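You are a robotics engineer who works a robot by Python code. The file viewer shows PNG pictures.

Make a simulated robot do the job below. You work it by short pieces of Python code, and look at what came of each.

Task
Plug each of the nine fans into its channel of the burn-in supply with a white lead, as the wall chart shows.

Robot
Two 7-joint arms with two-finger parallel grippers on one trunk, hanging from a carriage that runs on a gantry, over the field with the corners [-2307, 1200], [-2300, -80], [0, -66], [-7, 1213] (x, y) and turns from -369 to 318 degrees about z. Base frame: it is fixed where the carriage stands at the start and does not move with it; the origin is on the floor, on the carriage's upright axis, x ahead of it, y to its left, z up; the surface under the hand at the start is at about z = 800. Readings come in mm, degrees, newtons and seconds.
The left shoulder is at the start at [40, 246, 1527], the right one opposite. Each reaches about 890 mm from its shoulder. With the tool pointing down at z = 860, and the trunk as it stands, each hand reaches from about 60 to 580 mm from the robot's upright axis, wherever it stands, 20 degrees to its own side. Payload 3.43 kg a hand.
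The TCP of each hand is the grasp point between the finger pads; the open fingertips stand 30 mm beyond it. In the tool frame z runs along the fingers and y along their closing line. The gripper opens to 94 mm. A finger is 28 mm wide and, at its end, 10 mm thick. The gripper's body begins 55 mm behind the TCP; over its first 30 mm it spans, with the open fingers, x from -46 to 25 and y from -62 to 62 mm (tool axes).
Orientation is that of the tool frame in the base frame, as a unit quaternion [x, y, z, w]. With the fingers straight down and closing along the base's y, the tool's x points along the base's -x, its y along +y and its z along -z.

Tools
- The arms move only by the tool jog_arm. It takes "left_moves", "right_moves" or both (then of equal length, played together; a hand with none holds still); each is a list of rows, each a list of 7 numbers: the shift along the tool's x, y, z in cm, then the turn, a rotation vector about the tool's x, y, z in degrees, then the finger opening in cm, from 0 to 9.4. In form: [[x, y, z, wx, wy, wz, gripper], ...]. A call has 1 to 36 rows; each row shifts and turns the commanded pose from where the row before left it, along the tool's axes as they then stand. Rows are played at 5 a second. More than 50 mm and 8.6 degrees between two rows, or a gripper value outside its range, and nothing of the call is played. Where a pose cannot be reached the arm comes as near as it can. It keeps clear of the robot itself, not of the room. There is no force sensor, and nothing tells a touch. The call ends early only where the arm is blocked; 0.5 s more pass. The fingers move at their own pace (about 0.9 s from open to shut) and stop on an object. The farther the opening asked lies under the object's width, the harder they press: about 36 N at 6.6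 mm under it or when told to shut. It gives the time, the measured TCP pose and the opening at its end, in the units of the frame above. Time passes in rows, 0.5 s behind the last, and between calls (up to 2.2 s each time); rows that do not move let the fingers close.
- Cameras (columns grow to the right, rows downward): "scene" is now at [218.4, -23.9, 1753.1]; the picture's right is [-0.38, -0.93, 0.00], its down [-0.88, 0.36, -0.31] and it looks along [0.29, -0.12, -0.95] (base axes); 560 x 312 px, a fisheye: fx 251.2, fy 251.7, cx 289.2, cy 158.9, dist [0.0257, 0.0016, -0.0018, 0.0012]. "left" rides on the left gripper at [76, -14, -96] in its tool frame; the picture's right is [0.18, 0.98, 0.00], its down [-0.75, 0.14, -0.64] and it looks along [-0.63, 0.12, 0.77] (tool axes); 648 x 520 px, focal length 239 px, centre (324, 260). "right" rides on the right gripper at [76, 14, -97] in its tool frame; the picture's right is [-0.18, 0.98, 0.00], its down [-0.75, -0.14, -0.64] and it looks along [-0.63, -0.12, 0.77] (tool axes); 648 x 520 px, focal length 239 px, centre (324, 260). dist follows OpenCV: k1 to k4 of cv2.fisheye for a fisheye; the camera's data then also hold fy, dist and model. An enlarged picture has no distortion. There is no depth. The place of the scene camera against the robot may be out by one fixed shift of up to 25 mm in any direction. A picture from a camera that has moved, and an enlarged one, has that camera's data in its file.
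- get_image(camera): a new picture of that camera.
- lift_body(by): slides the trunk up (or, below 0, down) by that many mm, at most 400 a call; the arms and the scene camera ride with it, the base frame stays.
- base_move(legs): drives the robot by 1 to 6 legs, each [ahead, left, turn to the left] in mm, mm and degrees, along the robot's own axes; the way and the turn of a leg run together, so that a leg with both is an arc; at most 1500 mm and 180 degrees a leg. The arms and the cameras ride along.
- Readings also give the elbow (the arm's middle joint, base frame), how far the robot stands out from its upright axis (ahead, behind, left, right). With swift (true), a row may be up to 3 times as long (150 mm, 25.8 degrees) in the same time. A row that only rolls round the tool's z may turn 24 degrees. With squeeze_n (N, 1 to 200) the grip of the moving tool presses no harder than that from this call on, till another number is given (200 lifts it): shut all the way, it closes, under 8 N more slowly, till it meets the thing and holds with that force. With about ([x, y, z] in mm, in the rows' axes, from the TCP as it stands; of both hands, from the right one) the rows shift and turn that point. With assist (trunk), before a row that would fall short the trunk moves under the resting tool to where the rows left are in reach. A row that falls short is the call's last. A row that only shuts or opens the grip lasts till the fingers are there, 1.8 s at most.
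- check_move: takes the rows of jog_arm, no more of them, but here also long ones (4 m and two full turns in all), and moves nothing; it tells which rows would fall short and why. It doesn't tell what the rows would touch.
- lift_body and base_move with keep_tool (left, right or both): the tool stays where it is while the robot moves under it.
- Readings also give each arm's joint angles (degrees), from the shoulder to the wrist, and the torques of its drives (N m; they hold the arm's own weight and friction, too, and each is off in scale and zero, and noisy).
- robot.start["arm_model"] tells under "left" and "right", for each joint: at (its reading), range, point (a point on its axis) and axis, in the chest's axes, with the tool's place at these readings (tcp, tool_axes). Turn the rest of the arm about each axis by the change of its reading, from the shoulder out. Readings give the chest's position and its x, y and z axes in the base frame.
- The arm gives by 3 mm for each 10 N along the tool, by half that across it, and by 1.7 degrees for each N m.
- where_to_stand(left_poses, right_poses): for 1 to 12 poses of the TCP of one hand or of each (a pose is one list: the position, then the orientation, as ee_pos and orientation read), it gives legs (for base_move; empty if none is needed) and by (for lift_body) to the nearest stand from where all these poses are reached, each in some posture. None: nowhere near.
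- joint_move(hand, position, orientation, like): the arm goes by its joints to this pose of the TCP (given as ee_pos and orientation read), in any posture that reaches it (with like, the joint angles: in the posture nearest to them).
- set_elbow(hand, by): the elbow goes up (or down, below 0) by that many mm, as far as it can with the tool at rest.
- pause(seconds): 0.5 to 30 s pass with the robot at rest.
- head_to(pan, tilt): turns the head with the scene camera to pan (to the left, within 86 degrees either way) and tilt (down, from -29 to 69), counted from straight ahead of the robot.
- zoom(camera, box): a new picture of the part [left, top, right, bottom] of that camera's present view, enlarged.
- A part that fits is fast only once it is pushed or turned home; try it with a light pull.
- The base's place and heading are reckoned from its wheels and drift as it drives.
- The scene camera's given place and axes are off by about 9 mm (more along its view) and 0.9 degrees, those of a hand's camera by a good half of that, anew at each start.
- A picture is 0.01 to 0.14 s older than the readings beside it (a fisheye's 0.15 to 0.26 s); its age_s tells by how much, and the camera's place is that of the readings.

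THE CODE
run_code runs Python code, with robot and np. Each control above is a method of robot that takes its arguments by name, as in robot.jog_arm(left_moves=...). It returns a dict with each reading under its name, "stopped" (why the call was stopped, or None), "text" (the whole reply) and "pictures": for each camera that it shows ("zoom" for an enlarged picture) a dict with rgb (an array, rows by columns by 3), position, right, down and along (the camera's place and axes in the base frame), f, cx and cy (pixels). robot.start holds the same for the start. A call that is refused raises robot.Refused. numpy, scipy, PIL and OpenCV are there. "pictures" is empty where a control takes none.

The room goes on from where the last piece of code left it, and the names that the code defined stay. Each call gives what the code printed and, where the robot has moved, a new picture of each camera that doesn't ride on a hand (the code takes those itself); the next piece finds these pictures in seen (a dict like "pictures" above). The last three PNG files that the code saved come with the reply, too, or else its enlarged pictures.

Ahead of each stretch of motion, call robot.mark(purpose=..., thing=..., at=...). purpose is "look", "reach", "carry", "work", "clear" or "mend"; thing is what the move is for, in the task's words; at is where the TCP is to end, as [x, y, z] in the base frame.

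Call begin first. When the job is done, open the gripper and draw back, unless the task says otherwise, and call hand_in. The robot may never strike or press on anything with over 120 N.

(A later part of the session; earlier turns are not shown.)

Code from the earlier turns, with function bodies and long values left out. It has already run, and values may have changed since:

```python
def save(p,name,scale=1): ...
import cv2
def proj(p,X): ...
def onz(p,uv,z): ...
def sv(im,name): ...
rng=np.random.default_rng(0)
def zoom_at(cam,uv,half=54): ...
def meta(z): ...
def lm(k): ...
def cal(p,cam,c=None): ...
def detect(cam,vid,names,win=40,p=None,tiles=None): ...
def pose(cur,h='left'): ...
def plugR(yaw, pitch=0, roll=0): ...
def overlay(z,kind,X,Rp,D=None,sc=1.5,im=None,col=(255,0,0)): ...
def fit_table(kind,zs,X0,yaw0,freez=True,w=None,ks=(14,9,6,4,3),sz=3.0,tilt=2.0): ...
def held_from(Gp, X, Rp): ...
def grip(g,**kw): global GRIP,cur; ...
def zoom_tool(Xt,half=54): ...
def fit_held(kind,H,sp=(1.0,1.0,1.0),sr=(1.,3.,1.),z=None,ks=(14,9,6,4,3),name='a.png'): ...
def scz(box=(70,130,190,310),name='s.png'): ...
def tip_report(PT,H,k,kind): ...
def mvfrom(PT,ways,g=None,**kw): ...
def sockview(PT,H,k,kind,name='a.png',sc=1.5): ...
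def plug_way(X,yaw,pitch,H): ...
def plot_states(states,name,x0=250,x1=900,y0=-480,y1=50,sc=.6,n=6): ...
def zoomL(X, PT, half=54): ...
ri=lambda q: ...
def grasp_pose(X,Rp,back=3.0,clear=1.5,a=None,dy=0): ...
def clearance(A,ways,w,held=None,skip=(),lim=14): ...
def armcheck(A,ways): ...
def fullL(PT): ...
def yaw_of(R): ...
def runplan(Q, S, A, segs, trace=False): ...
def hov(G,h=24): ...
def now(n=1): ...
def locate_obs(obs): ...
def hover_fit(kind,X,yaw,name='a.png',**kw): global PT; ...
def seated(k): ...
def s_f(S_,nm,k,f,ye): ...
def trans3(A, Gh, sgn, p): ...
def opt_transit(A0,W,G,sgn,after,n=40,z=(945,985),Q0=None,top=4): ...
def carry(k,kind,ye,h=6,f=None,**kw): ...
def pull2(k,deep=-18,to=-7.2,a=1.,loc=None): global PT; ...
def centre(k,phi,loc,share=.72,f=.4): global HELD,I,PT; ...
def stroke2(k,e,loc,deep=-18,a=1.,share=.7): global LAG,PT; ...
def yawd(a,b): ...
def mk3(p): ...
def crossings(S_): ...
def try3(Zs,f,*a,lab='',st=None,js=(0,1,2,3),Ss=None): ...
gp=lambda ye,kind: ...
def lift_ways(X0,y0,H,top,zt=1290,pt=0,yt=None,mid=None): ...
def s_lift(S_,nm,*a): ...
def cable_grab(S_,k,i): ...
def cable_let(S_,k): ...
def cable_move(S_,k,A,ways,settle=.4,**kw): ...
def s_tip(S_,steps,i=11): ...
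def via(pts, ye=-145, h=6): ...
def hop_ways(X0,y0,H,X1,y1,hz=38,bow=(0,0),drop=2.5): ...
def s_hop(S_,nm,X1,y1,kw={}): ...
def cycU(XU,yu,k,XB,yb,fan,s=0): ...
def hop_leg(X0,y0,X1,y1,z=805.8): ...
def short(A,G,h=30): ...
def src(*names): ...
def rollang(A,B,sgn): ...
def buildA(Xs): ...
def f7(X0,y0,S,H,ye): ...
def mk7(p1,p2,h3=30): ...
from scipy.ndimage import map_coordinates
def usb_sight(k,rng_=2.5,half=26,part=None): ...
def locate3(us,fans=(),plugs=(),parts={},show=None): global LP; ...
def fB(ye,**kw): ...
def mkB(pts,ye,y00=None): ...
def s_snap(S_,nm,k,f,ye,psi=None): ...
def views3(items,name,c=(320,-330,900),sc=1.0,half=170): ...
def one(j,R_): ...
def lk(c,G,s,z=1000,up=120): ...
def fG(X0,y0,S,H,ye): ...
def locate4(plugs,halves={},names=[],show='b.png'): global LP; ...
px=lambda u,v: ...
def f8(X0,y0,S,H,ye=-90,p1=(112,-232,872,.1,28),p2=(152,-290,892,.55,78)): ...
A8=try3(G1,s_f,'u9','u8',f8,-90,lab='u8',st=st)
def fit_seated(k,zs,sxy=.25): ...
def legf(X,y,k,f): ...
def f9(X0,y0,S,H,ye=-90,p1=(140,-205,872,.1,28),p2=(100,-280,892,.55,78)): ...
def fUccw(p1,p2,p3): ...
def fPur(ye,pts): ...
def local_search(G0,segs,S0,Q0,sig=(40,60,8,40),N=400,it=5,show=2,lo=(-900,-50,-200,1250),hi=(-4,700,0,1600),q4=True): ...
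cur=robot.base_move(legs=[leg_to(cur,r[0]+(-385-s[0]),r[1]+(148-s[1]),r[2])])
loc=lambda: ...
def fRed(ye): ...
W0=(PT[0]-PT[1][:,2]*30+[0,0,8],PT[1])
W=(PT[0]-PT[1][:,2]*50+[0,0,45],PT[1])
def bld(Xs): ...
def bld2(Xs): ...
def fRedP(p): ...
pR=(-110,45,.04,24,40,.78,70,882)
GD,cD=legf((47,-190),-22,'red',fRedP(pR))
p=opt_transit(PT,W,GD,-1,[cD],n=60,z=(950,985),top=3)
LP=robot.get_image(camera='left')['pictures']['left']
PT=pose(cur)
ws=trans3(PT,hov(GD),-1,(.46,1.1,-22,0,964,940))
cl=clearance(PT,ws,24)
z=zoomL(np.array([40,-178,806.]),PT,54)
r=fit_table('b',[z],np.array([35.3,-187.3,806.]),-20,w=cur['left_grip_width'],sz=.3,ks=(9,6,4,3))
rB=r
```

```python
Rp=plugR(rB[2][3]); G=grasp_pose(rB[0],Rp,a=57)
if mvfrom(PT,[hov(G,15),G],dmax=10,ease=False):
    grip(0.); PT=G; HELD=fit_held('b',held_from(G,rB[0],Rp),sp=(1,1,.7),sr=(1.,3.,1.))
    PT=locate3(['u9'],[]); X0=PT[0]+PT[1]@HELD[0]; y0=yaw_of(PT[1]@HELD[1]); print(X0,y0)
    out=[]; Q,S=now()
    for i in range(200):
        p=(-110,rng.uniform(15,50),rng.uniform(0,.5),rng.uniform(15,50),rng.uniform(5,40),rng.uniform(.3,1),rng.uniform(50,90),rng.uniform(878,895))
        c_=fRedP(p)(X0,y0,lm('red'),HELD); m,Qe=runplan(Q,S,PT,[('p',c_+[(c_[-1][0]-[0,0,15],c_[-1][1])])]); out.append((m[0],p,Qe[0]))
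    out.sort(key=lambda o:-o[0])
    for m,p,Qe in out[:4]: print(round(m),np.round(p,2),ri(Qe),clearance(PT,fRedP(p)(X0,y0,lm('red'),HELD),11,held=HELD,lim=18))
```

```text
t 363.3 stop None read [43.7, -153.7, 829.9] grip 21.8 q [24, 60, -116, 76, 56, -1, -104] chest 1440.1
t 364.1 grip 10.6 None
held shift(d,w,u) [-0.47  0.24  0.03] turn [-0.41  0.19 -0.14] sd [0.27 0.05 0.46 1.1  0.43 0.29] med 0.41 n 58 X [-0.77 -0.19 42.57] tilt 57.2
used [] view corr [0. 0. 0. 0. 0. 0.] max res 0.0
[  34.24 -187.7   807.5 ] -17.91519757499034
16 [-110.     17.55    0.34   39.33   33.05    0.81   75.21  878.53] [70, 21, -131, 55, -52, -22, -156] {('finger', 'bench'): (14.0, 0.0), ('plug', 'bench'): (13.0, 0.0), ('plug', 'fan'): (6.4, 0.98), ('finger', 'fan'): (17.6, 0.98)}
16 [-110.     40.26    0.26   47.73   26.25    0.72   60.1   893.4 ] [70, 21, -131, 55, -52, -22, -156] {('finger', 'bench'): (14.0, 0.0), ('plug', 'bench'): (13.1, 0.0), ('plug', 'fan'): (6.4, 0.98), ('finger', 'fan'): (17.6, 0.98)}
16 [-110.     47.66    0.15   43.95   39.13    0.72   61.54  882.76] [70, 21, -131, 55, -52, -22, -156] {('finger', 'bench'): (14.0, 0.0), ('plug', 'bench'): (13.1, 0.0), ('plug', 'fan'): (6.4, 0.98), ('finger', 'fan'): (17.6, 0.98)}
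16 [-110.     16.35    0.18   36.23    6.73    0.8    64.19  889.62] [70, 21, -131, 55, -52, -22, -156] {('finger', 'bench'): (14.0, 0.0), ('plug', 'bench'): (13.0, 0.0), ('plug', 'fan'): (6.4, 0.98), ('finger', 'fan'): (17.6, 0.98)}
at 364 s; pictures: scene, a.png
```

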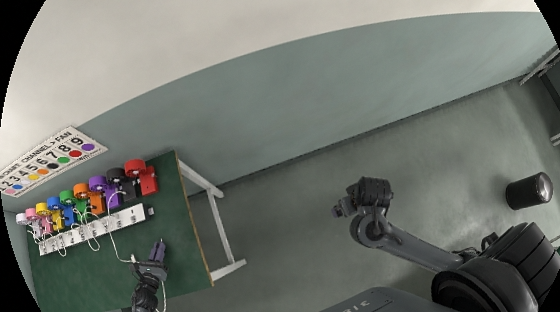

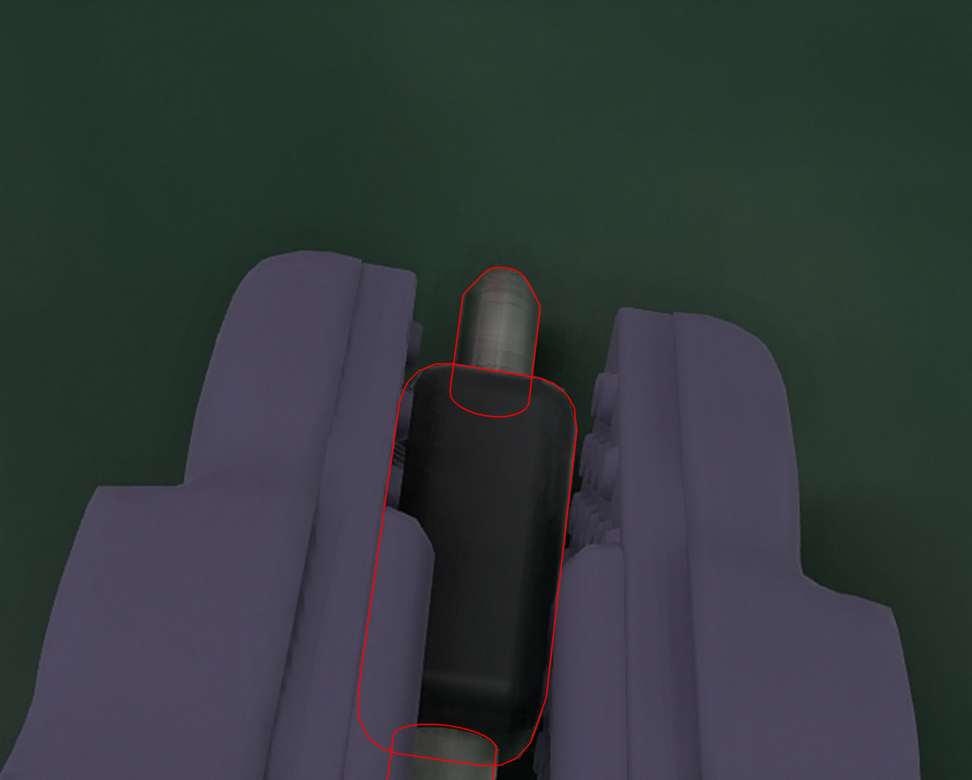

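```python
def fRedQ(p,y1=-226,z1=880):
    ye,x1,t1,pt1,x2,t2,pt2,z2=p
    def f(X0,y0,S,H,ye_=None):
        X0=np.asarray(X0,float); E=np.r_[S[:2],S[2]+9.36]; Y=lambda t:y0+(ye-y0)*t
        return [plug_way(X0+[0,1,28],Y(.01),4,H),plug_way([x1,y1,z1],Y(t1),pt1,H),plug_way([x2,-312,z2],Y(t2),pt2,H),plug_way(E+[-3,12,36],Y(.96),90,H),plug_way(E+[0,0,6],ye,90,H)]
    return f
st={}
pa=(-110,34,.24,42,30,.74,66,892)
Da=try3(A8,s_f,'b9','red',fRedQ(pa),-110,lab='a',st=st)
Ea=try3(Da,s_f,'u7','u9',f9,-90,lab='E',st=st)
plot_states({k:list(v.values()) if isinstance(v,dict) else v for k,v in st.items()},'a.png',x0=-100,x1=350,y0=-460,y1=80,sc=.8,n=4)
c=carry('red','b',-110,f=fRedQ(pa))
```

```text
a 0 99 ['u7 [168, -161, 805] y-3 p0 r0', 'b7 [69, -156, 806] y-15 p0 r0'] []
a 1 99 ['u7 [167, -161, 805] y-4 p0 r0', 'b7 [69, -155, 806] y-16 p0 r0'] []
a 2 99 ['u7 [167, -161, 805] y-3 p0 r0', 'b7 [69, -155, 806] y-17 p0 r0'] []
a 3 99 ['u7 [168, -161, 805] y-2 p0 r0', 'b7 [70, -156, 806] y-15 p0 r0'] []
E 0 99 ['b7 [62, -152, 806] y-98 p0 r0'] []
E 1 99 ['b7 [64, -155, 806] y-103 p0 r0'] []
E 2 99 ['b7 [64, -152, 806] y-99 p0 r0'] []
E 3 99 ['b7 [61, -154, 806] y-103 p0 r0'] []
y0 -17.9 {('finger', 'bench'): (13.9, 0.0), ('plug', 'bench'): (12.8, 0.0), ('plug', 'fan'): (6.4, 0.98)}
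margin 15 step 7 end [71, 23, -128, 58, -54, -24, -156]
every row is in reach
at 364 s; pictures: scene, a.png
```

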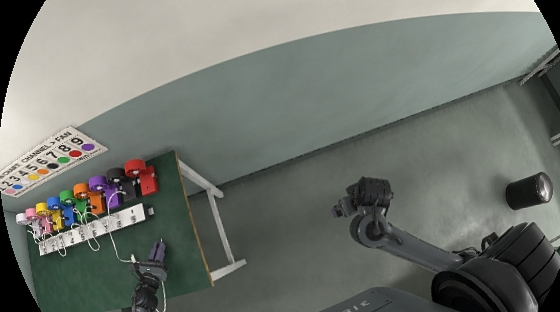

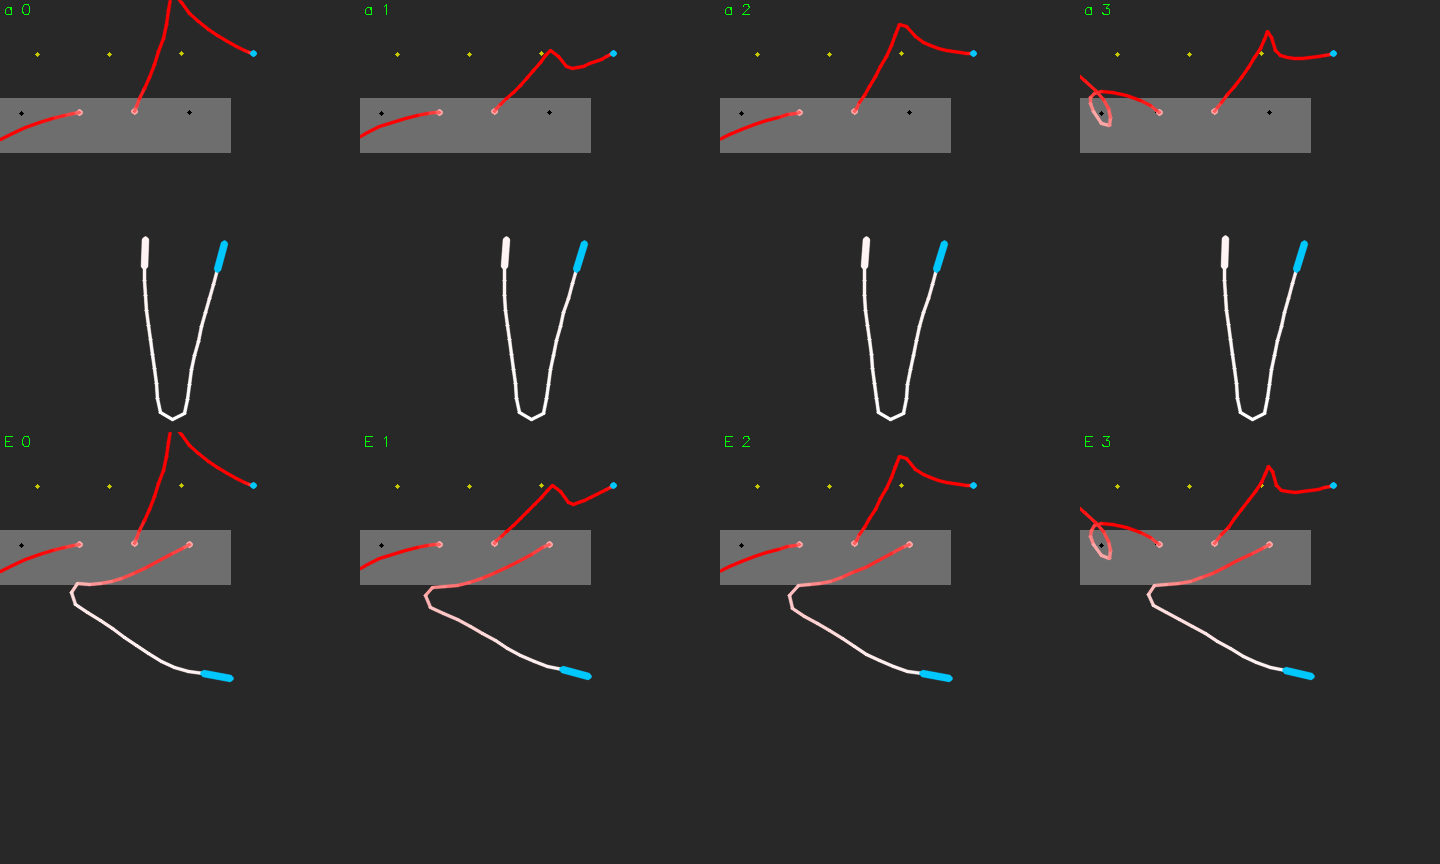

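```python
robot.mark(purpose='carry',thing='round plug of the lead in channel 8 to the red fan',at=c[-1][0].round(1).tolist())
if mvfrom(PT,c):
    PT=locate3(['u9'],['red'],plugs=['u8'],show='b.png'); H2=fit_held('b',HELD,sp=(.5,.5,.5),sr=(1,1.5,1),ks=(6,4,3),name=None); tip_report(PT,HELD,'red','b'); tip_report(PT,H2,'red','b'); sockview(PT,HELD,'red','b'); save(LP,'l0.png',1.5); z=scz((80,150,220,305))
```

```text
t 368.7 stop None read [11.0, -383.8, 876.4] grip 10.6 q [71, 23, -128, 58, -54, -24, -156] chest 1440.5
u9 0.58 [-1.59  0.14]; u8 score 3.4; used ['red', 'u9', 'u8'] view corr [ 0.05 -0.19  1.15  0.21 -0.01 -0.02] max res 7.0
held shift(d,w,u) [ 0.38 -0.06 -0.66] turn [ 1.27 -1.75  0.52] sd [0.25 0.04 0.43 1.13 0.47 0.33] med 0.51 n 59 X [-1.12 -0.13 43.25] tilt 55.4
tip - socket [ 2.07 -0.12  5.74] axis [ 0.  -0.1] yaw of width -20.2
tip - socket [ 2.42 -0.27  5.36] axis [-1.8  0. ] yaw of width -21.5
at 369 s; pictures: scene, a.png, l0.png, s.png
```

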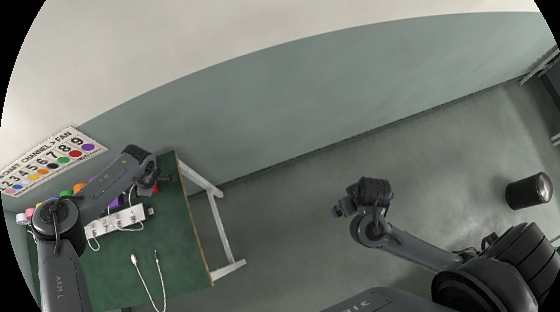

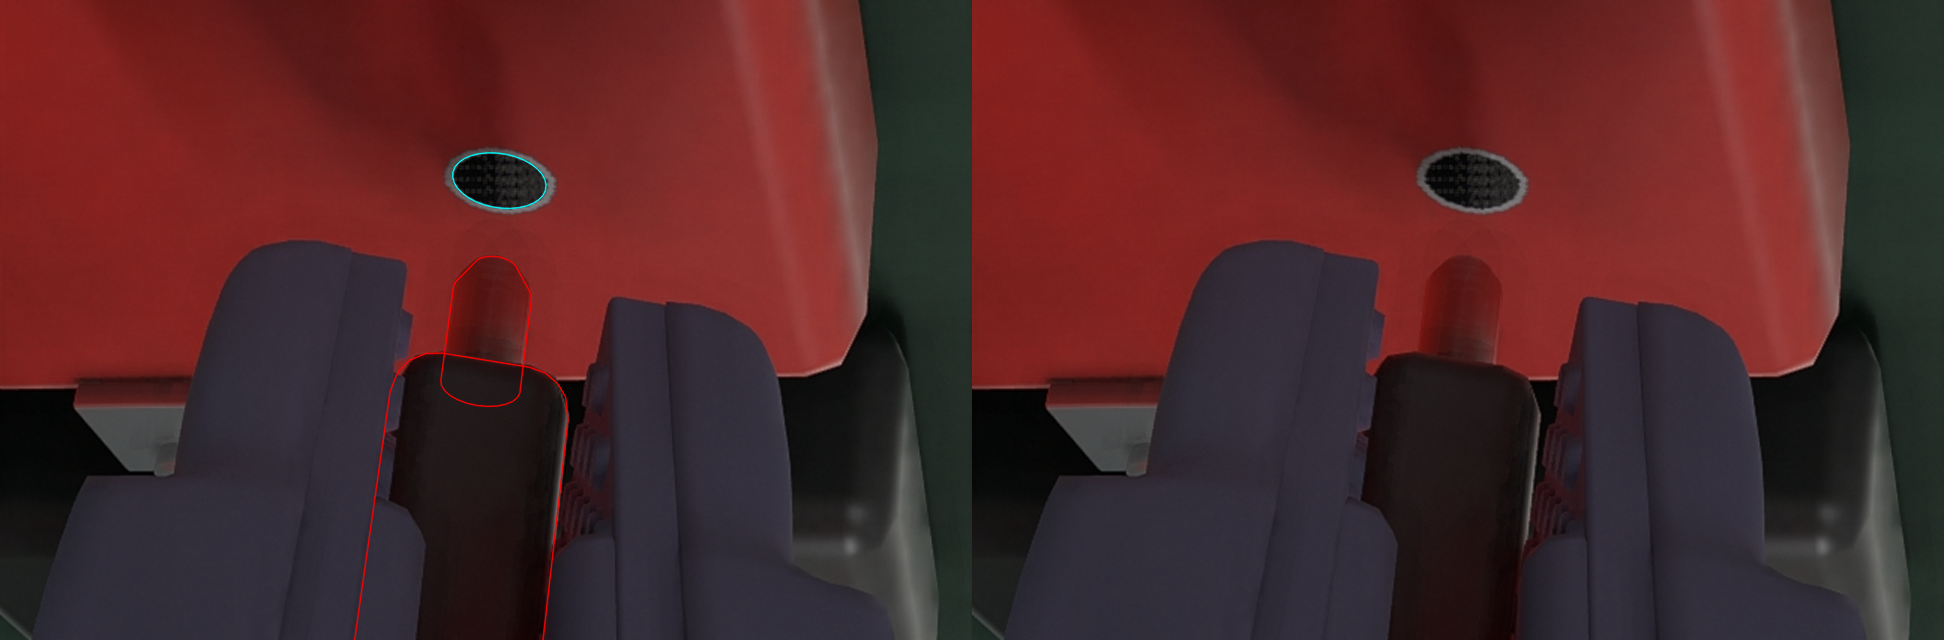

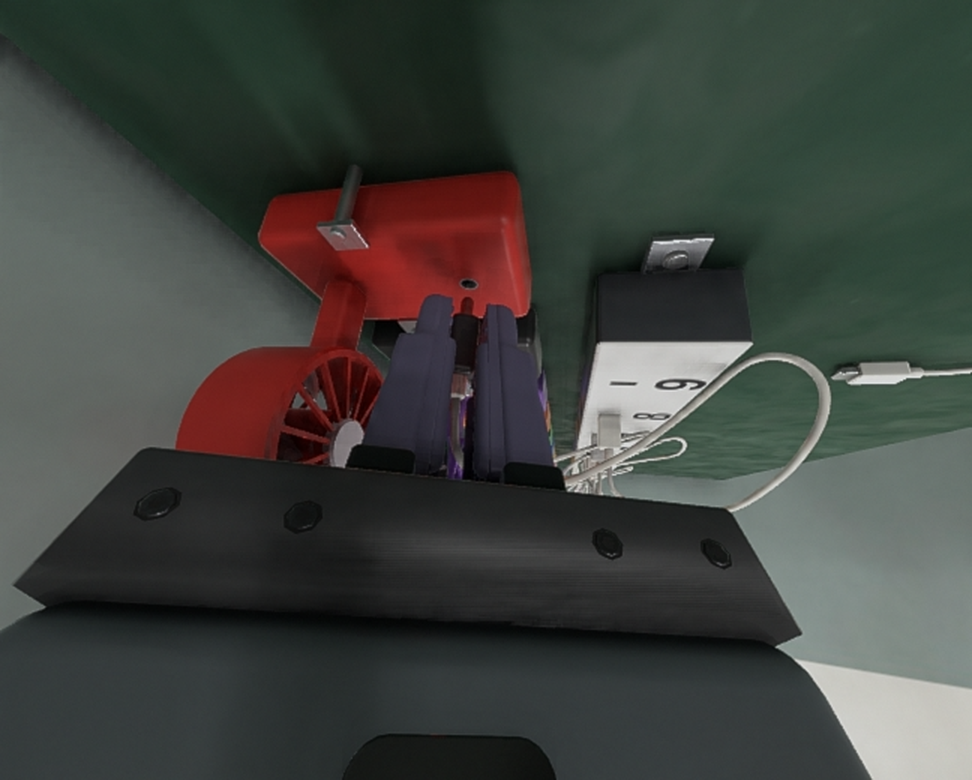

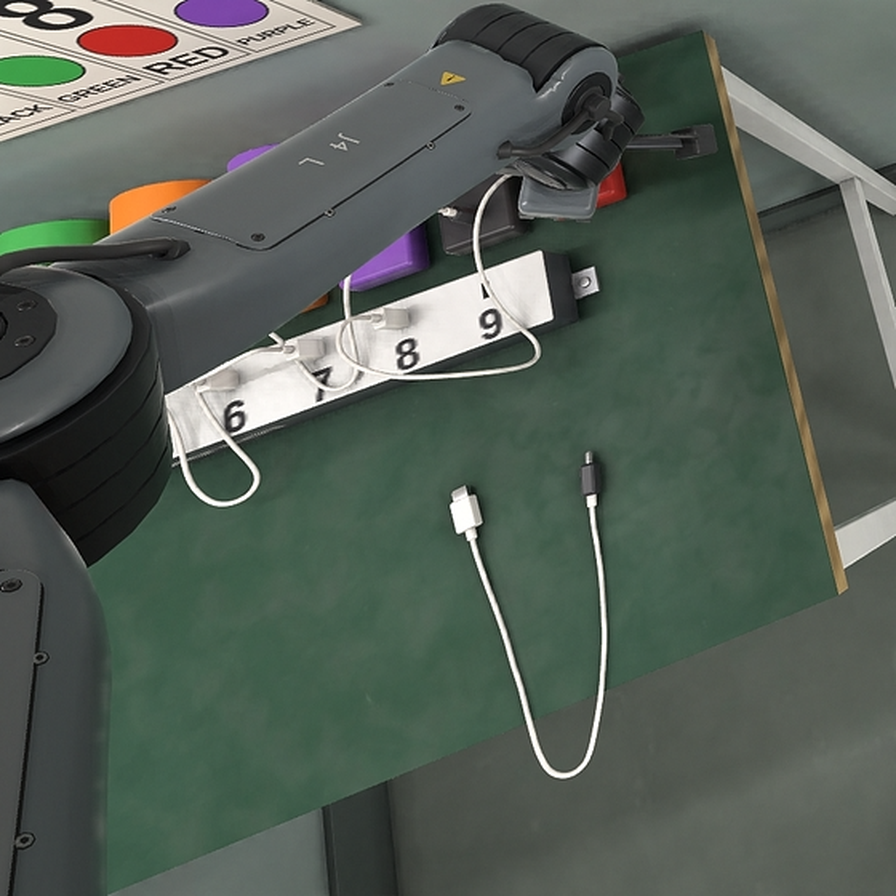

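```python
PT=locate3(['u9'],['red'],show='b.png'); tip_report(PT,HELD,'red','b')
r=plug_sight2('u8',half=24); print(r[2]); sv(r[1],'c.png')
r9=usb_sight('u9',half=14); g=detect('left','x',['red'],win=24,p=LP); print(r9[2:],g['red'][2])
PT2=locate_obs({'red':g['red'][:2],'u9':r9[0],'u8':r[0]}); tip_report(PT2,HELD,'red','b'); sockview(PT,HELD,'red','b')
```

```text
u9 0.58 [-1.59  0.14]; used ['red', 'u9'] view corr [ 0.18  0.39  1.1   0.02  0.04 -0.04] max res 0.2
tip - socket [ 1.92 -0.06  5.86] axis [-0.2 -0. ] yaw of width -20.3
3.1599452439160136
(0.6349249482154846, array([-1.56,  0.17,  0.  ])) [-1.27  0.14  0.  ]
used ['red', 'u9', 'u8'] view corr [ 0.06  0.18  1.21  0.08 -0.01 -0.03] max res 1.0
tip - socket [ 2.05 -0.11  5.77] axis [-0.1 -0. ] yaw of width -20.2
at 369 s; pictures: b.png, c.png, a.png
```

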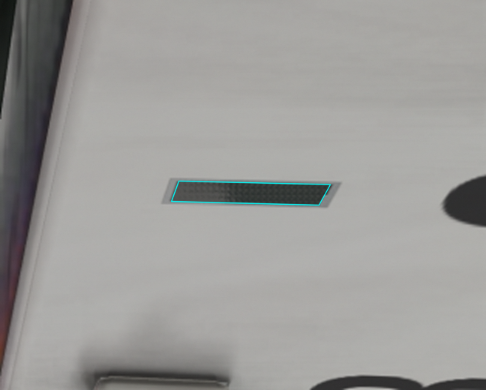

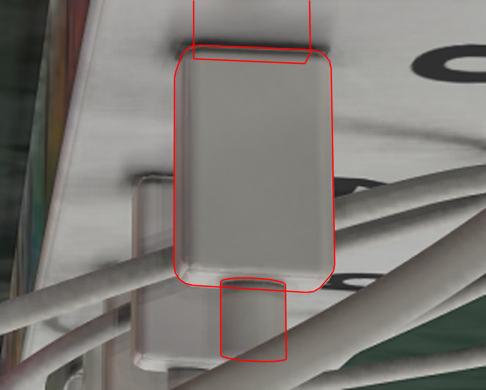

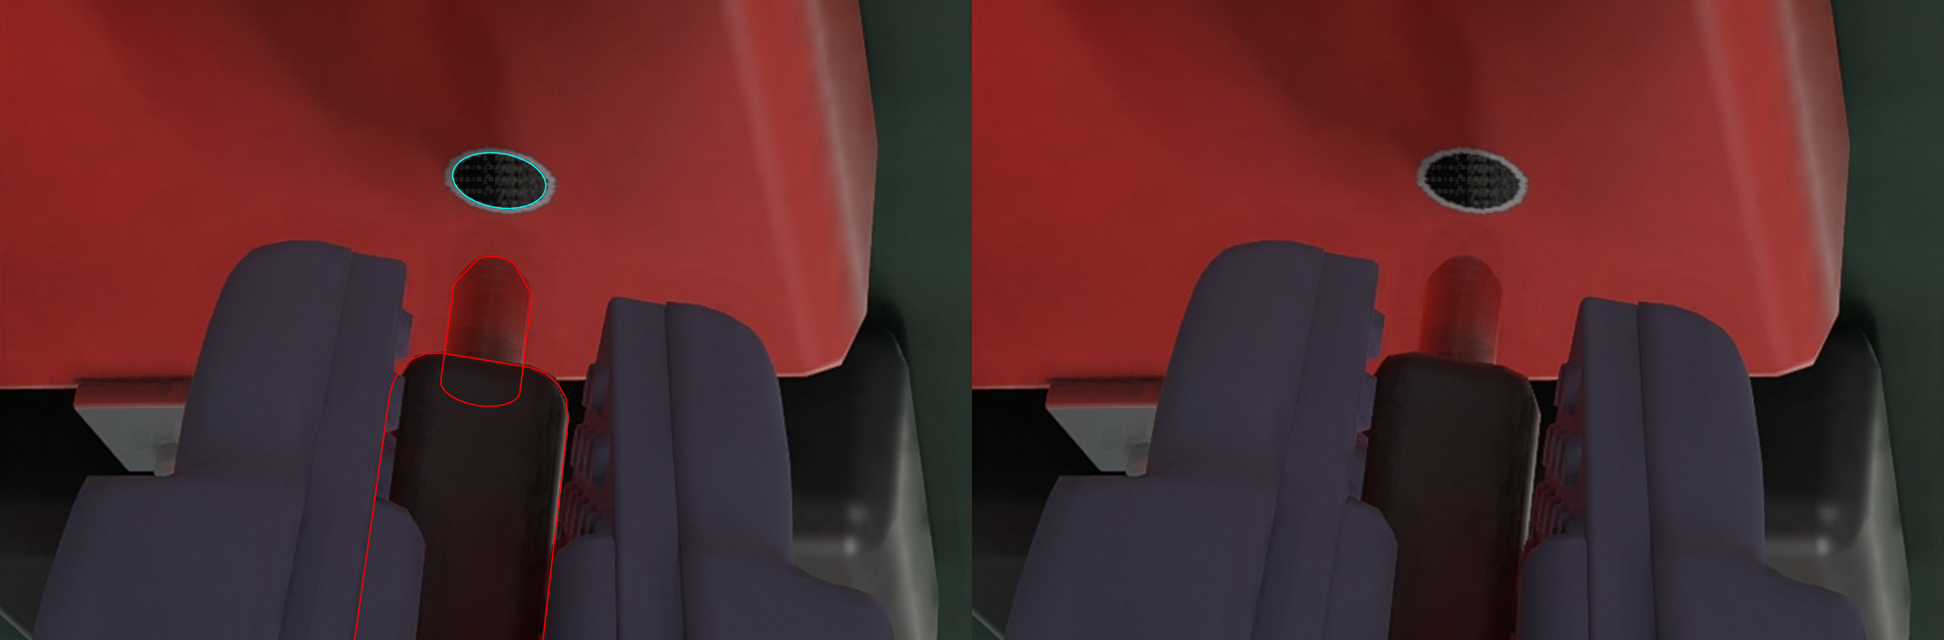

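```python
zref=zoomL(lm('red')+[10,0,5],PT,90); PTref=PT
def loc():
    global LP
    LP=robot.get_image(camera='left')['pictures']['left']; r9=usb_sight('u9',half=14,rng_=4); r8=plug_sight2('u8',half=24)
    print(round(r9[2],2),round(r8[2],2),end=' '); return locate_obs({'u9':r9[0],'u8':r8[0]})
Pn=loc(); print((Pn[0]+Pn[1]@HELD[0])-(PT[0]+PT[1]@HELD[0]))
e=centre('red',20,loc,share=.78,f=.35)
```

```text
0.64 3.19 used ['u9', 'u8'] view corr [-0.47  0.41  0.21  0.04 -0.04  0.03] max res 0.9
[-0.87 -0.28  0.4 ]
tip - socket [ 2.05 -0.11  5.72] axis [-0.8 -0. ] yaw of width -20.7
t 369.3 stop None read [7.7, -384.2, 871.4] grip 10.6 q [70, 22, -128, 56, -55, -24, -156] chest 1440.5
0.49 3.06 used ['u9', 'u8'] view corr [-0.77  1.14  0.62  0.04 -0.02  0.02] max res 0.9
tip - socket [-2.55  0.16  0.91] axis [-0.1  0.2] yaw of width -20.1
at 369 s; pictures: scene, a.png
```

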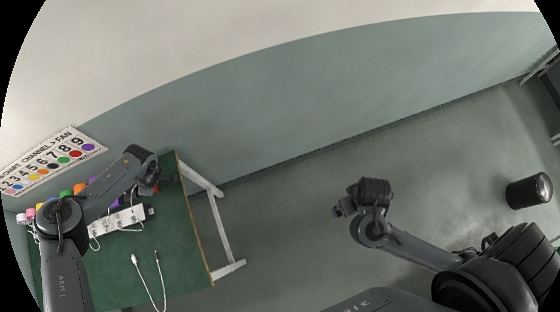

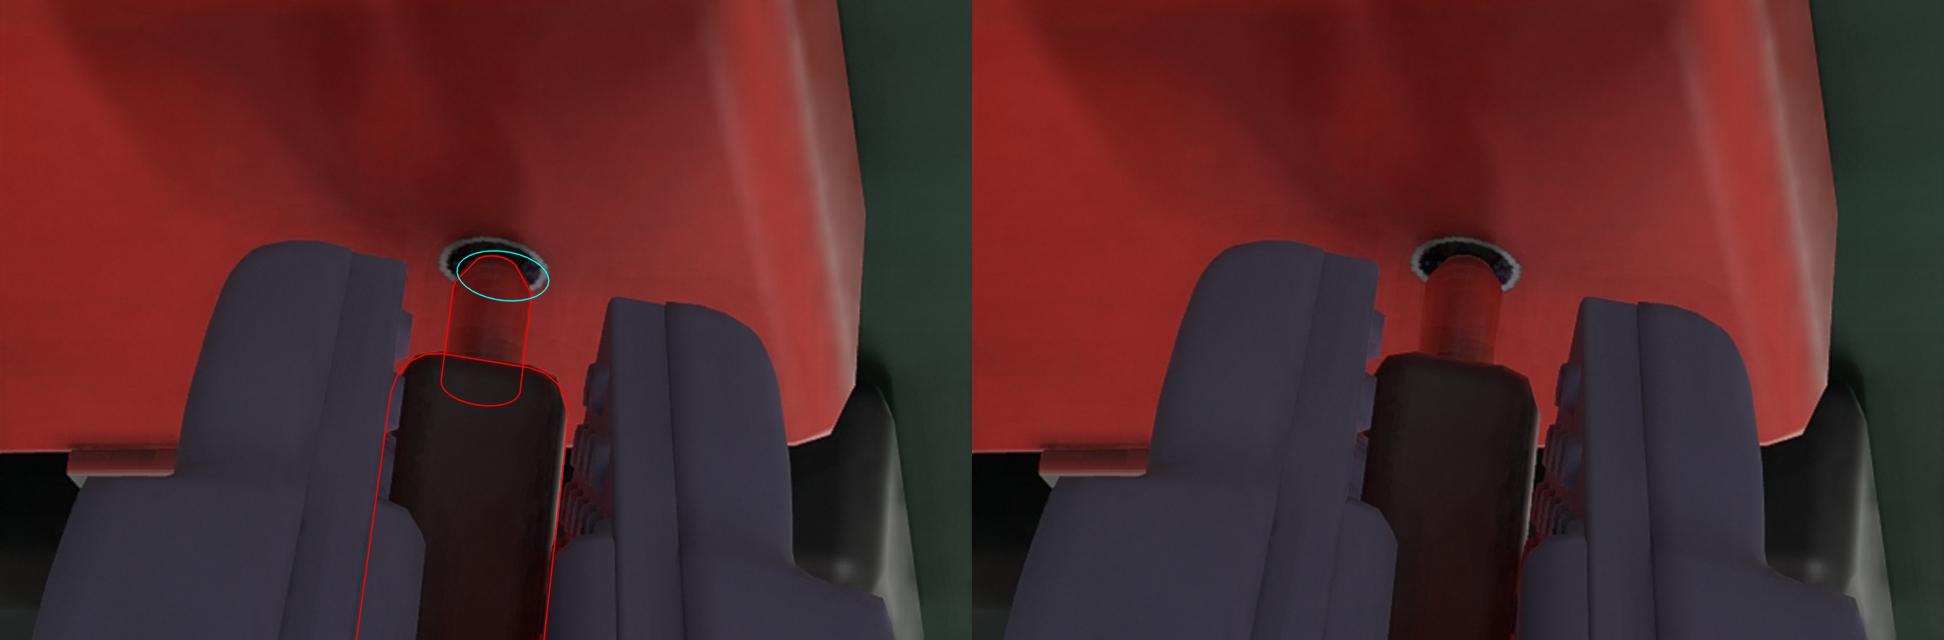

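```python
def ring_sight(k,rng_=4.,half=20):
    X=lm(k); uv=proj(cal(LP,'left'),X); zr=zoom_at('left',uv,half); z=cal(zr,'left')
    F=cv2.GaussianBlur(z['rgb'].astype(np.float32).min(2),(0,0),1.5)
    an=np.linspace(0,2*np.pi,48,endpoint=False); D=np.c_[np.cos(an),np.sin(an),0*an]; c0=np.zeros(3)
    for r_,stp in ((rng_,.12),(.2,.025)):
        u,v=[t.ravel() for t in np.meshgrid(np.arange(-r_,r_+.001,stp),np.arange(-r_,r_+.001,stp))]; off=c0+np.c_[u,v,0*u]
        def smp(r):
            q=np.nan_to_num(proj(z,X+D[None]*r+off[:,None]),nan=-9); return map_coordinates(F,[q[...,1],q[...,0]],order=1,mode='nearest')
        sc=np.tanh((smp(3.55)-np.maximum(smp(2.8),smp(4.4)))/40).mean(1); c0=off[sc.argmax()]
    im=z['rgb'].copy(); cv2.polylines(im,[(proj(z,X+c0+D*3.55)*16).astype(np.int32)],True,(0,255,255),1,cv2.LINE_AA,4)
    return (meta(zr),proj(z,X+c0)),im,float(sc.max()),c0
def locR():
    global LP
    LP=robot.get_image(camera='left')['pictures']['left']; r9=usb_sight('u9',half=14,rng_=4); rr=ring_sight('red'); sv(np.hstack([rr[1],r9[1]]),'b.png')
    print(round(r9[2],2),round(rr[2],2),end=' '); return locate_obs({'u9':r9[0],'red':rr[0]})
PT=locR(); e=tip_report(PT,HELD,'red','b'); sockview(PT,HELD,'red','b')
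```

```text
0.5 0.6 used ['u9', 'red'] view corr [-0.05  1.45  2.34 -0.01 -0.    0.09] max res 0.3
tip - socket [-0.8   0.41  0.54] axis [-0.2  0.2] yaw of width -20.1
at 369 s; pictures: b.png, a.png
```

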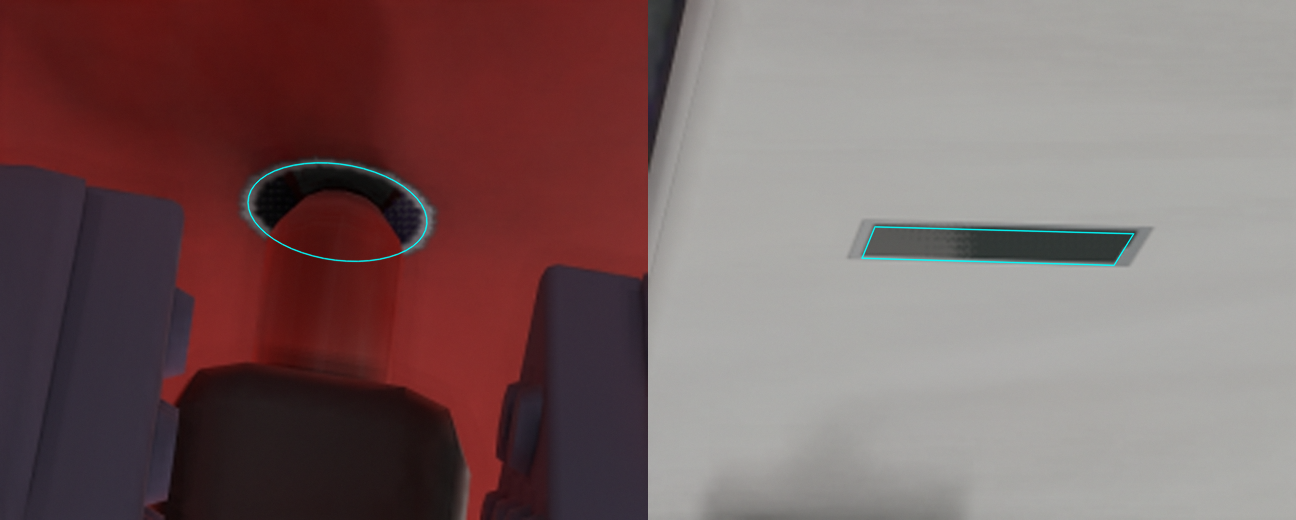

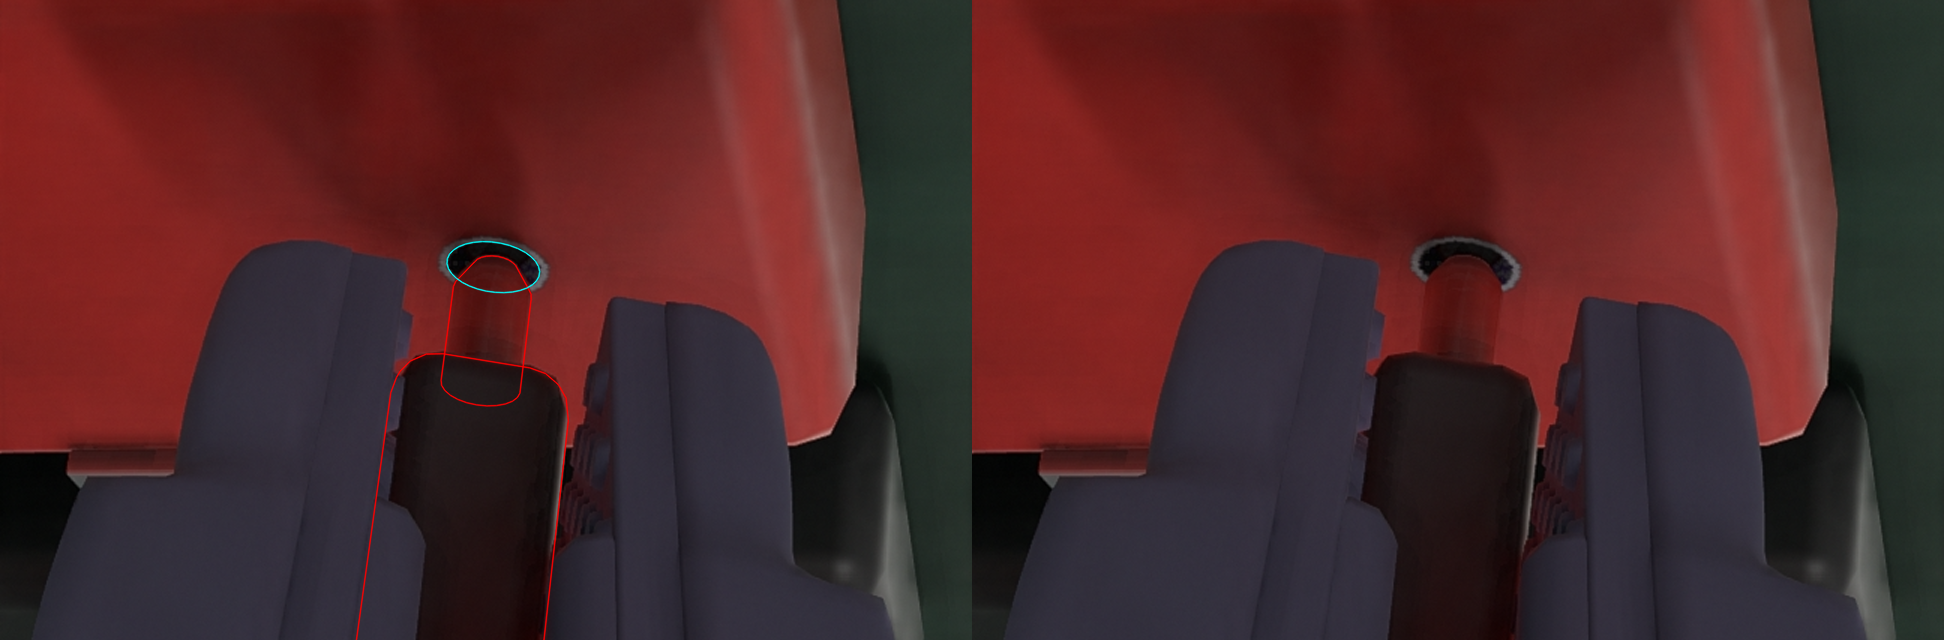

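```python
zt=zoom_tool(HELD[0]+HELD[1][:,0]*4); z1=dict(zt); z1['position']=PT[0]+PT[1]@zt['position']
for k_ in ('right','down','along'): z1[k_]=PT[1]@zt[k_]
Eg=np.array([onz(z1,px(*uv),826.) for uv in ((5,452),(170,450),(575,447))]); Cg=onz(z1,px(831,434),824.); print(Eg-lm('red'),Cg-lm('red'))
def patch_ref(X,half=16): return (np.asarray(X,float),zoomL(X,PT,half))
def patch_sight(ref,half=16,r=7.,rng_=3.):
    X,z0=ref; zr=zoom_at('left',proj(cal(LP,'left'),X),half); z=cal(zr,'left')
    g=np.arange(-r,r+.01,.12); u,v=np.meshgrid(g,g); P_=X+np.stack([u,v,0*u],-1)
    def smp(zz,P): q=proj(zz,P); return map_coordinates(zz['rgb'].astype(np.float32).mean(2),[q[...,1],q[...,0]],order=1,mode='nearest')
    T_=smp(z0,P_); g2=np.arange(-r-rng_,r+rng_+.01,.12); u,v=np.meshgrid(g2,g2); B_=smp(z,X+np.stack([u,v,0*u],-1))
    R_=cv2.matchTemplate(B_,T_,cv2.TM_CCOEFF_NORMED); j,i=np.unravel_index(R_.argmax(),R_.shape); c0=np.array([i*.12-rng_,j*.12-rng_,0])
    return (meta(zr),proj(z,X+c0),X),np.hstack([T_,B_[j:j+len(g),i:i+len(g)]]),float(R_.max()),c0
fl=fullL(PT); LPs=LP; save(LP,'l0.png',1.5)
e=stroke2('red',e,loc,a=1.0)
```

```text
[[ 27.6  -50.87   0.  ]
 [ 27.36 -35.33   0.  ]
 [ 27.13   0.46   0.  ]] [28.88 21.33 -2.  ]
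t 370.6 stop None read [8.1, -384.0, 860.5] grip 10.6 q [68, 20, -129, 52, -54, -23, -156] chest 1440.5
[13.08, 0.65, 4.27, -1.87, 2.42, 1.1, -0.07]
0.48 2.95 used ['u9', 'u8'] view corr [-0.72  0.87  0.3   0.07 -0.05  0.03] max res 1.1
tip - socket [-1.37 -0.07 -9.11] axis [0.8 0.1] yaw of width -20.0
at 371 s; pictures: scene, l0.png, a.png
```

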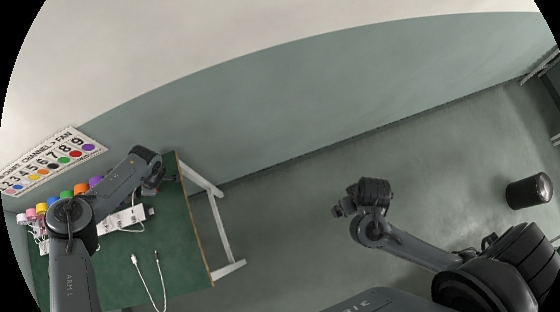

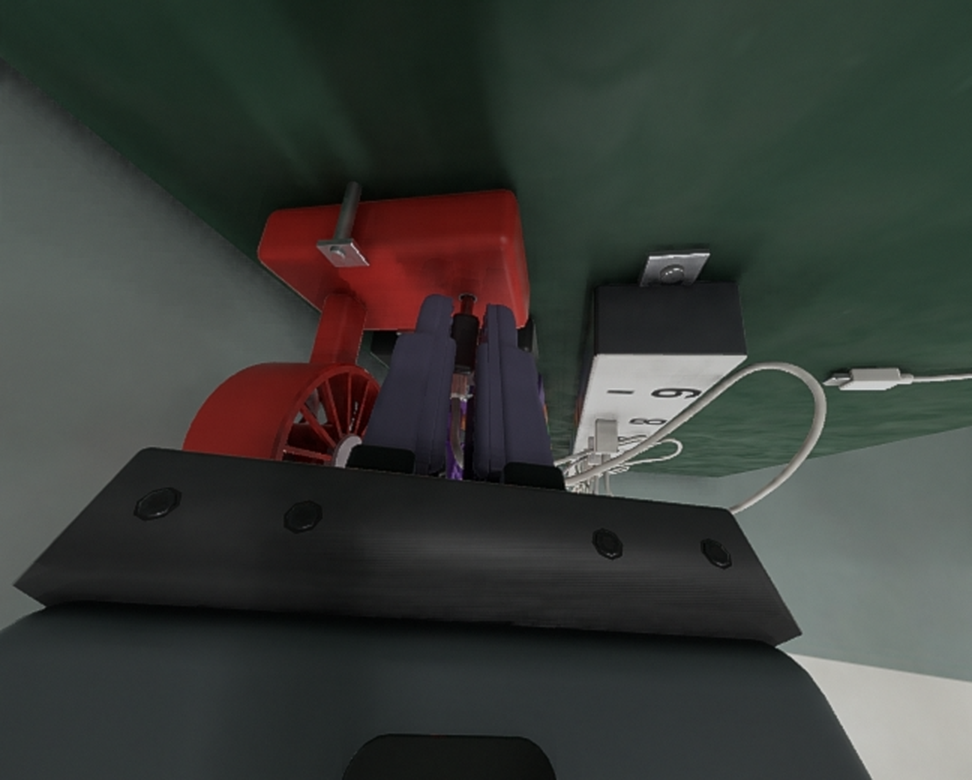

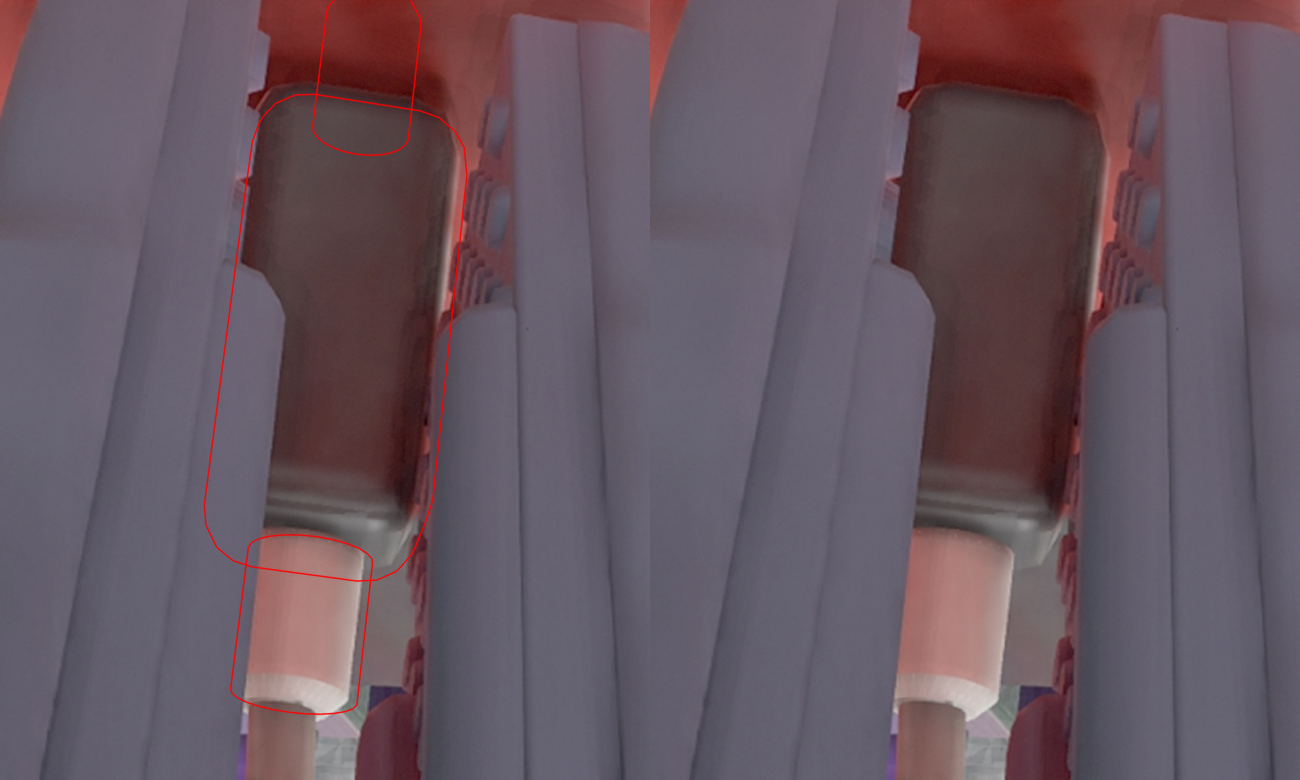

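```python
loc0=loc; bR=np.array([1.75,.25,-.37])
def loc():
    P_=loc0(); return (P_[0]+bR,P_[1])
def edgeview(k,Eg,name='a.png',half=60):
    z=zoomL(lm(k)+[0,0,12],PT,half); z['rgb']=np.clip((z['rgb']/255.)**.6*255,0,255).astype(np.uint8); im=overlay(z,'b',*seated(k),sc=2)
    d=(Eg[-1]-Eg[0])/np.linalg.norm(Eg[-1]-Eg[0]); L=np.array([Eg[0],Eg[-1]+d*18]); cv2.polylines(im,[((proj(z,L)*2-.5)*16).astype(np.int32)],False,(255,255,0),1,cv2.LINE_AA,4); sv(im,name)
PT=loc(); e=tip_report(PT,HELD,'red','b'); edgeview('red',Eg,'b.png')
if e[2]<-9.1:
    e=pull2('red',a=1.0,to=-7.7,loc=loc); edgeview('red',Eg)
```

```text
0.48 2.94 used ['u9', 'u8'] view corr [-0.69  0.87  0.27  0.06 -0.04  0.02] max res 1.1
tip - socket [ 0.37  0.21 -9.48] axis [0.8 0.1] yaw of width -20.0
t 371.3 stop None read [8.8, -385.0, 861.4] grip 10.6 torq [23.1, 1.52, 6.47, -2.63, -0.99, -0.63, -0.21]
rose 0.9
0.53 2.82 used ['u9', 'u8'] view corr [-0.96  0.62  0.74  0.03 -0.05  0.04] max res 1.4
tip - socket [ 0.27  0.16 -9.23] axis [-0.1  0.1] yaw of width -20.3
at 371 s; pictures: scene, b.png, a.png
```

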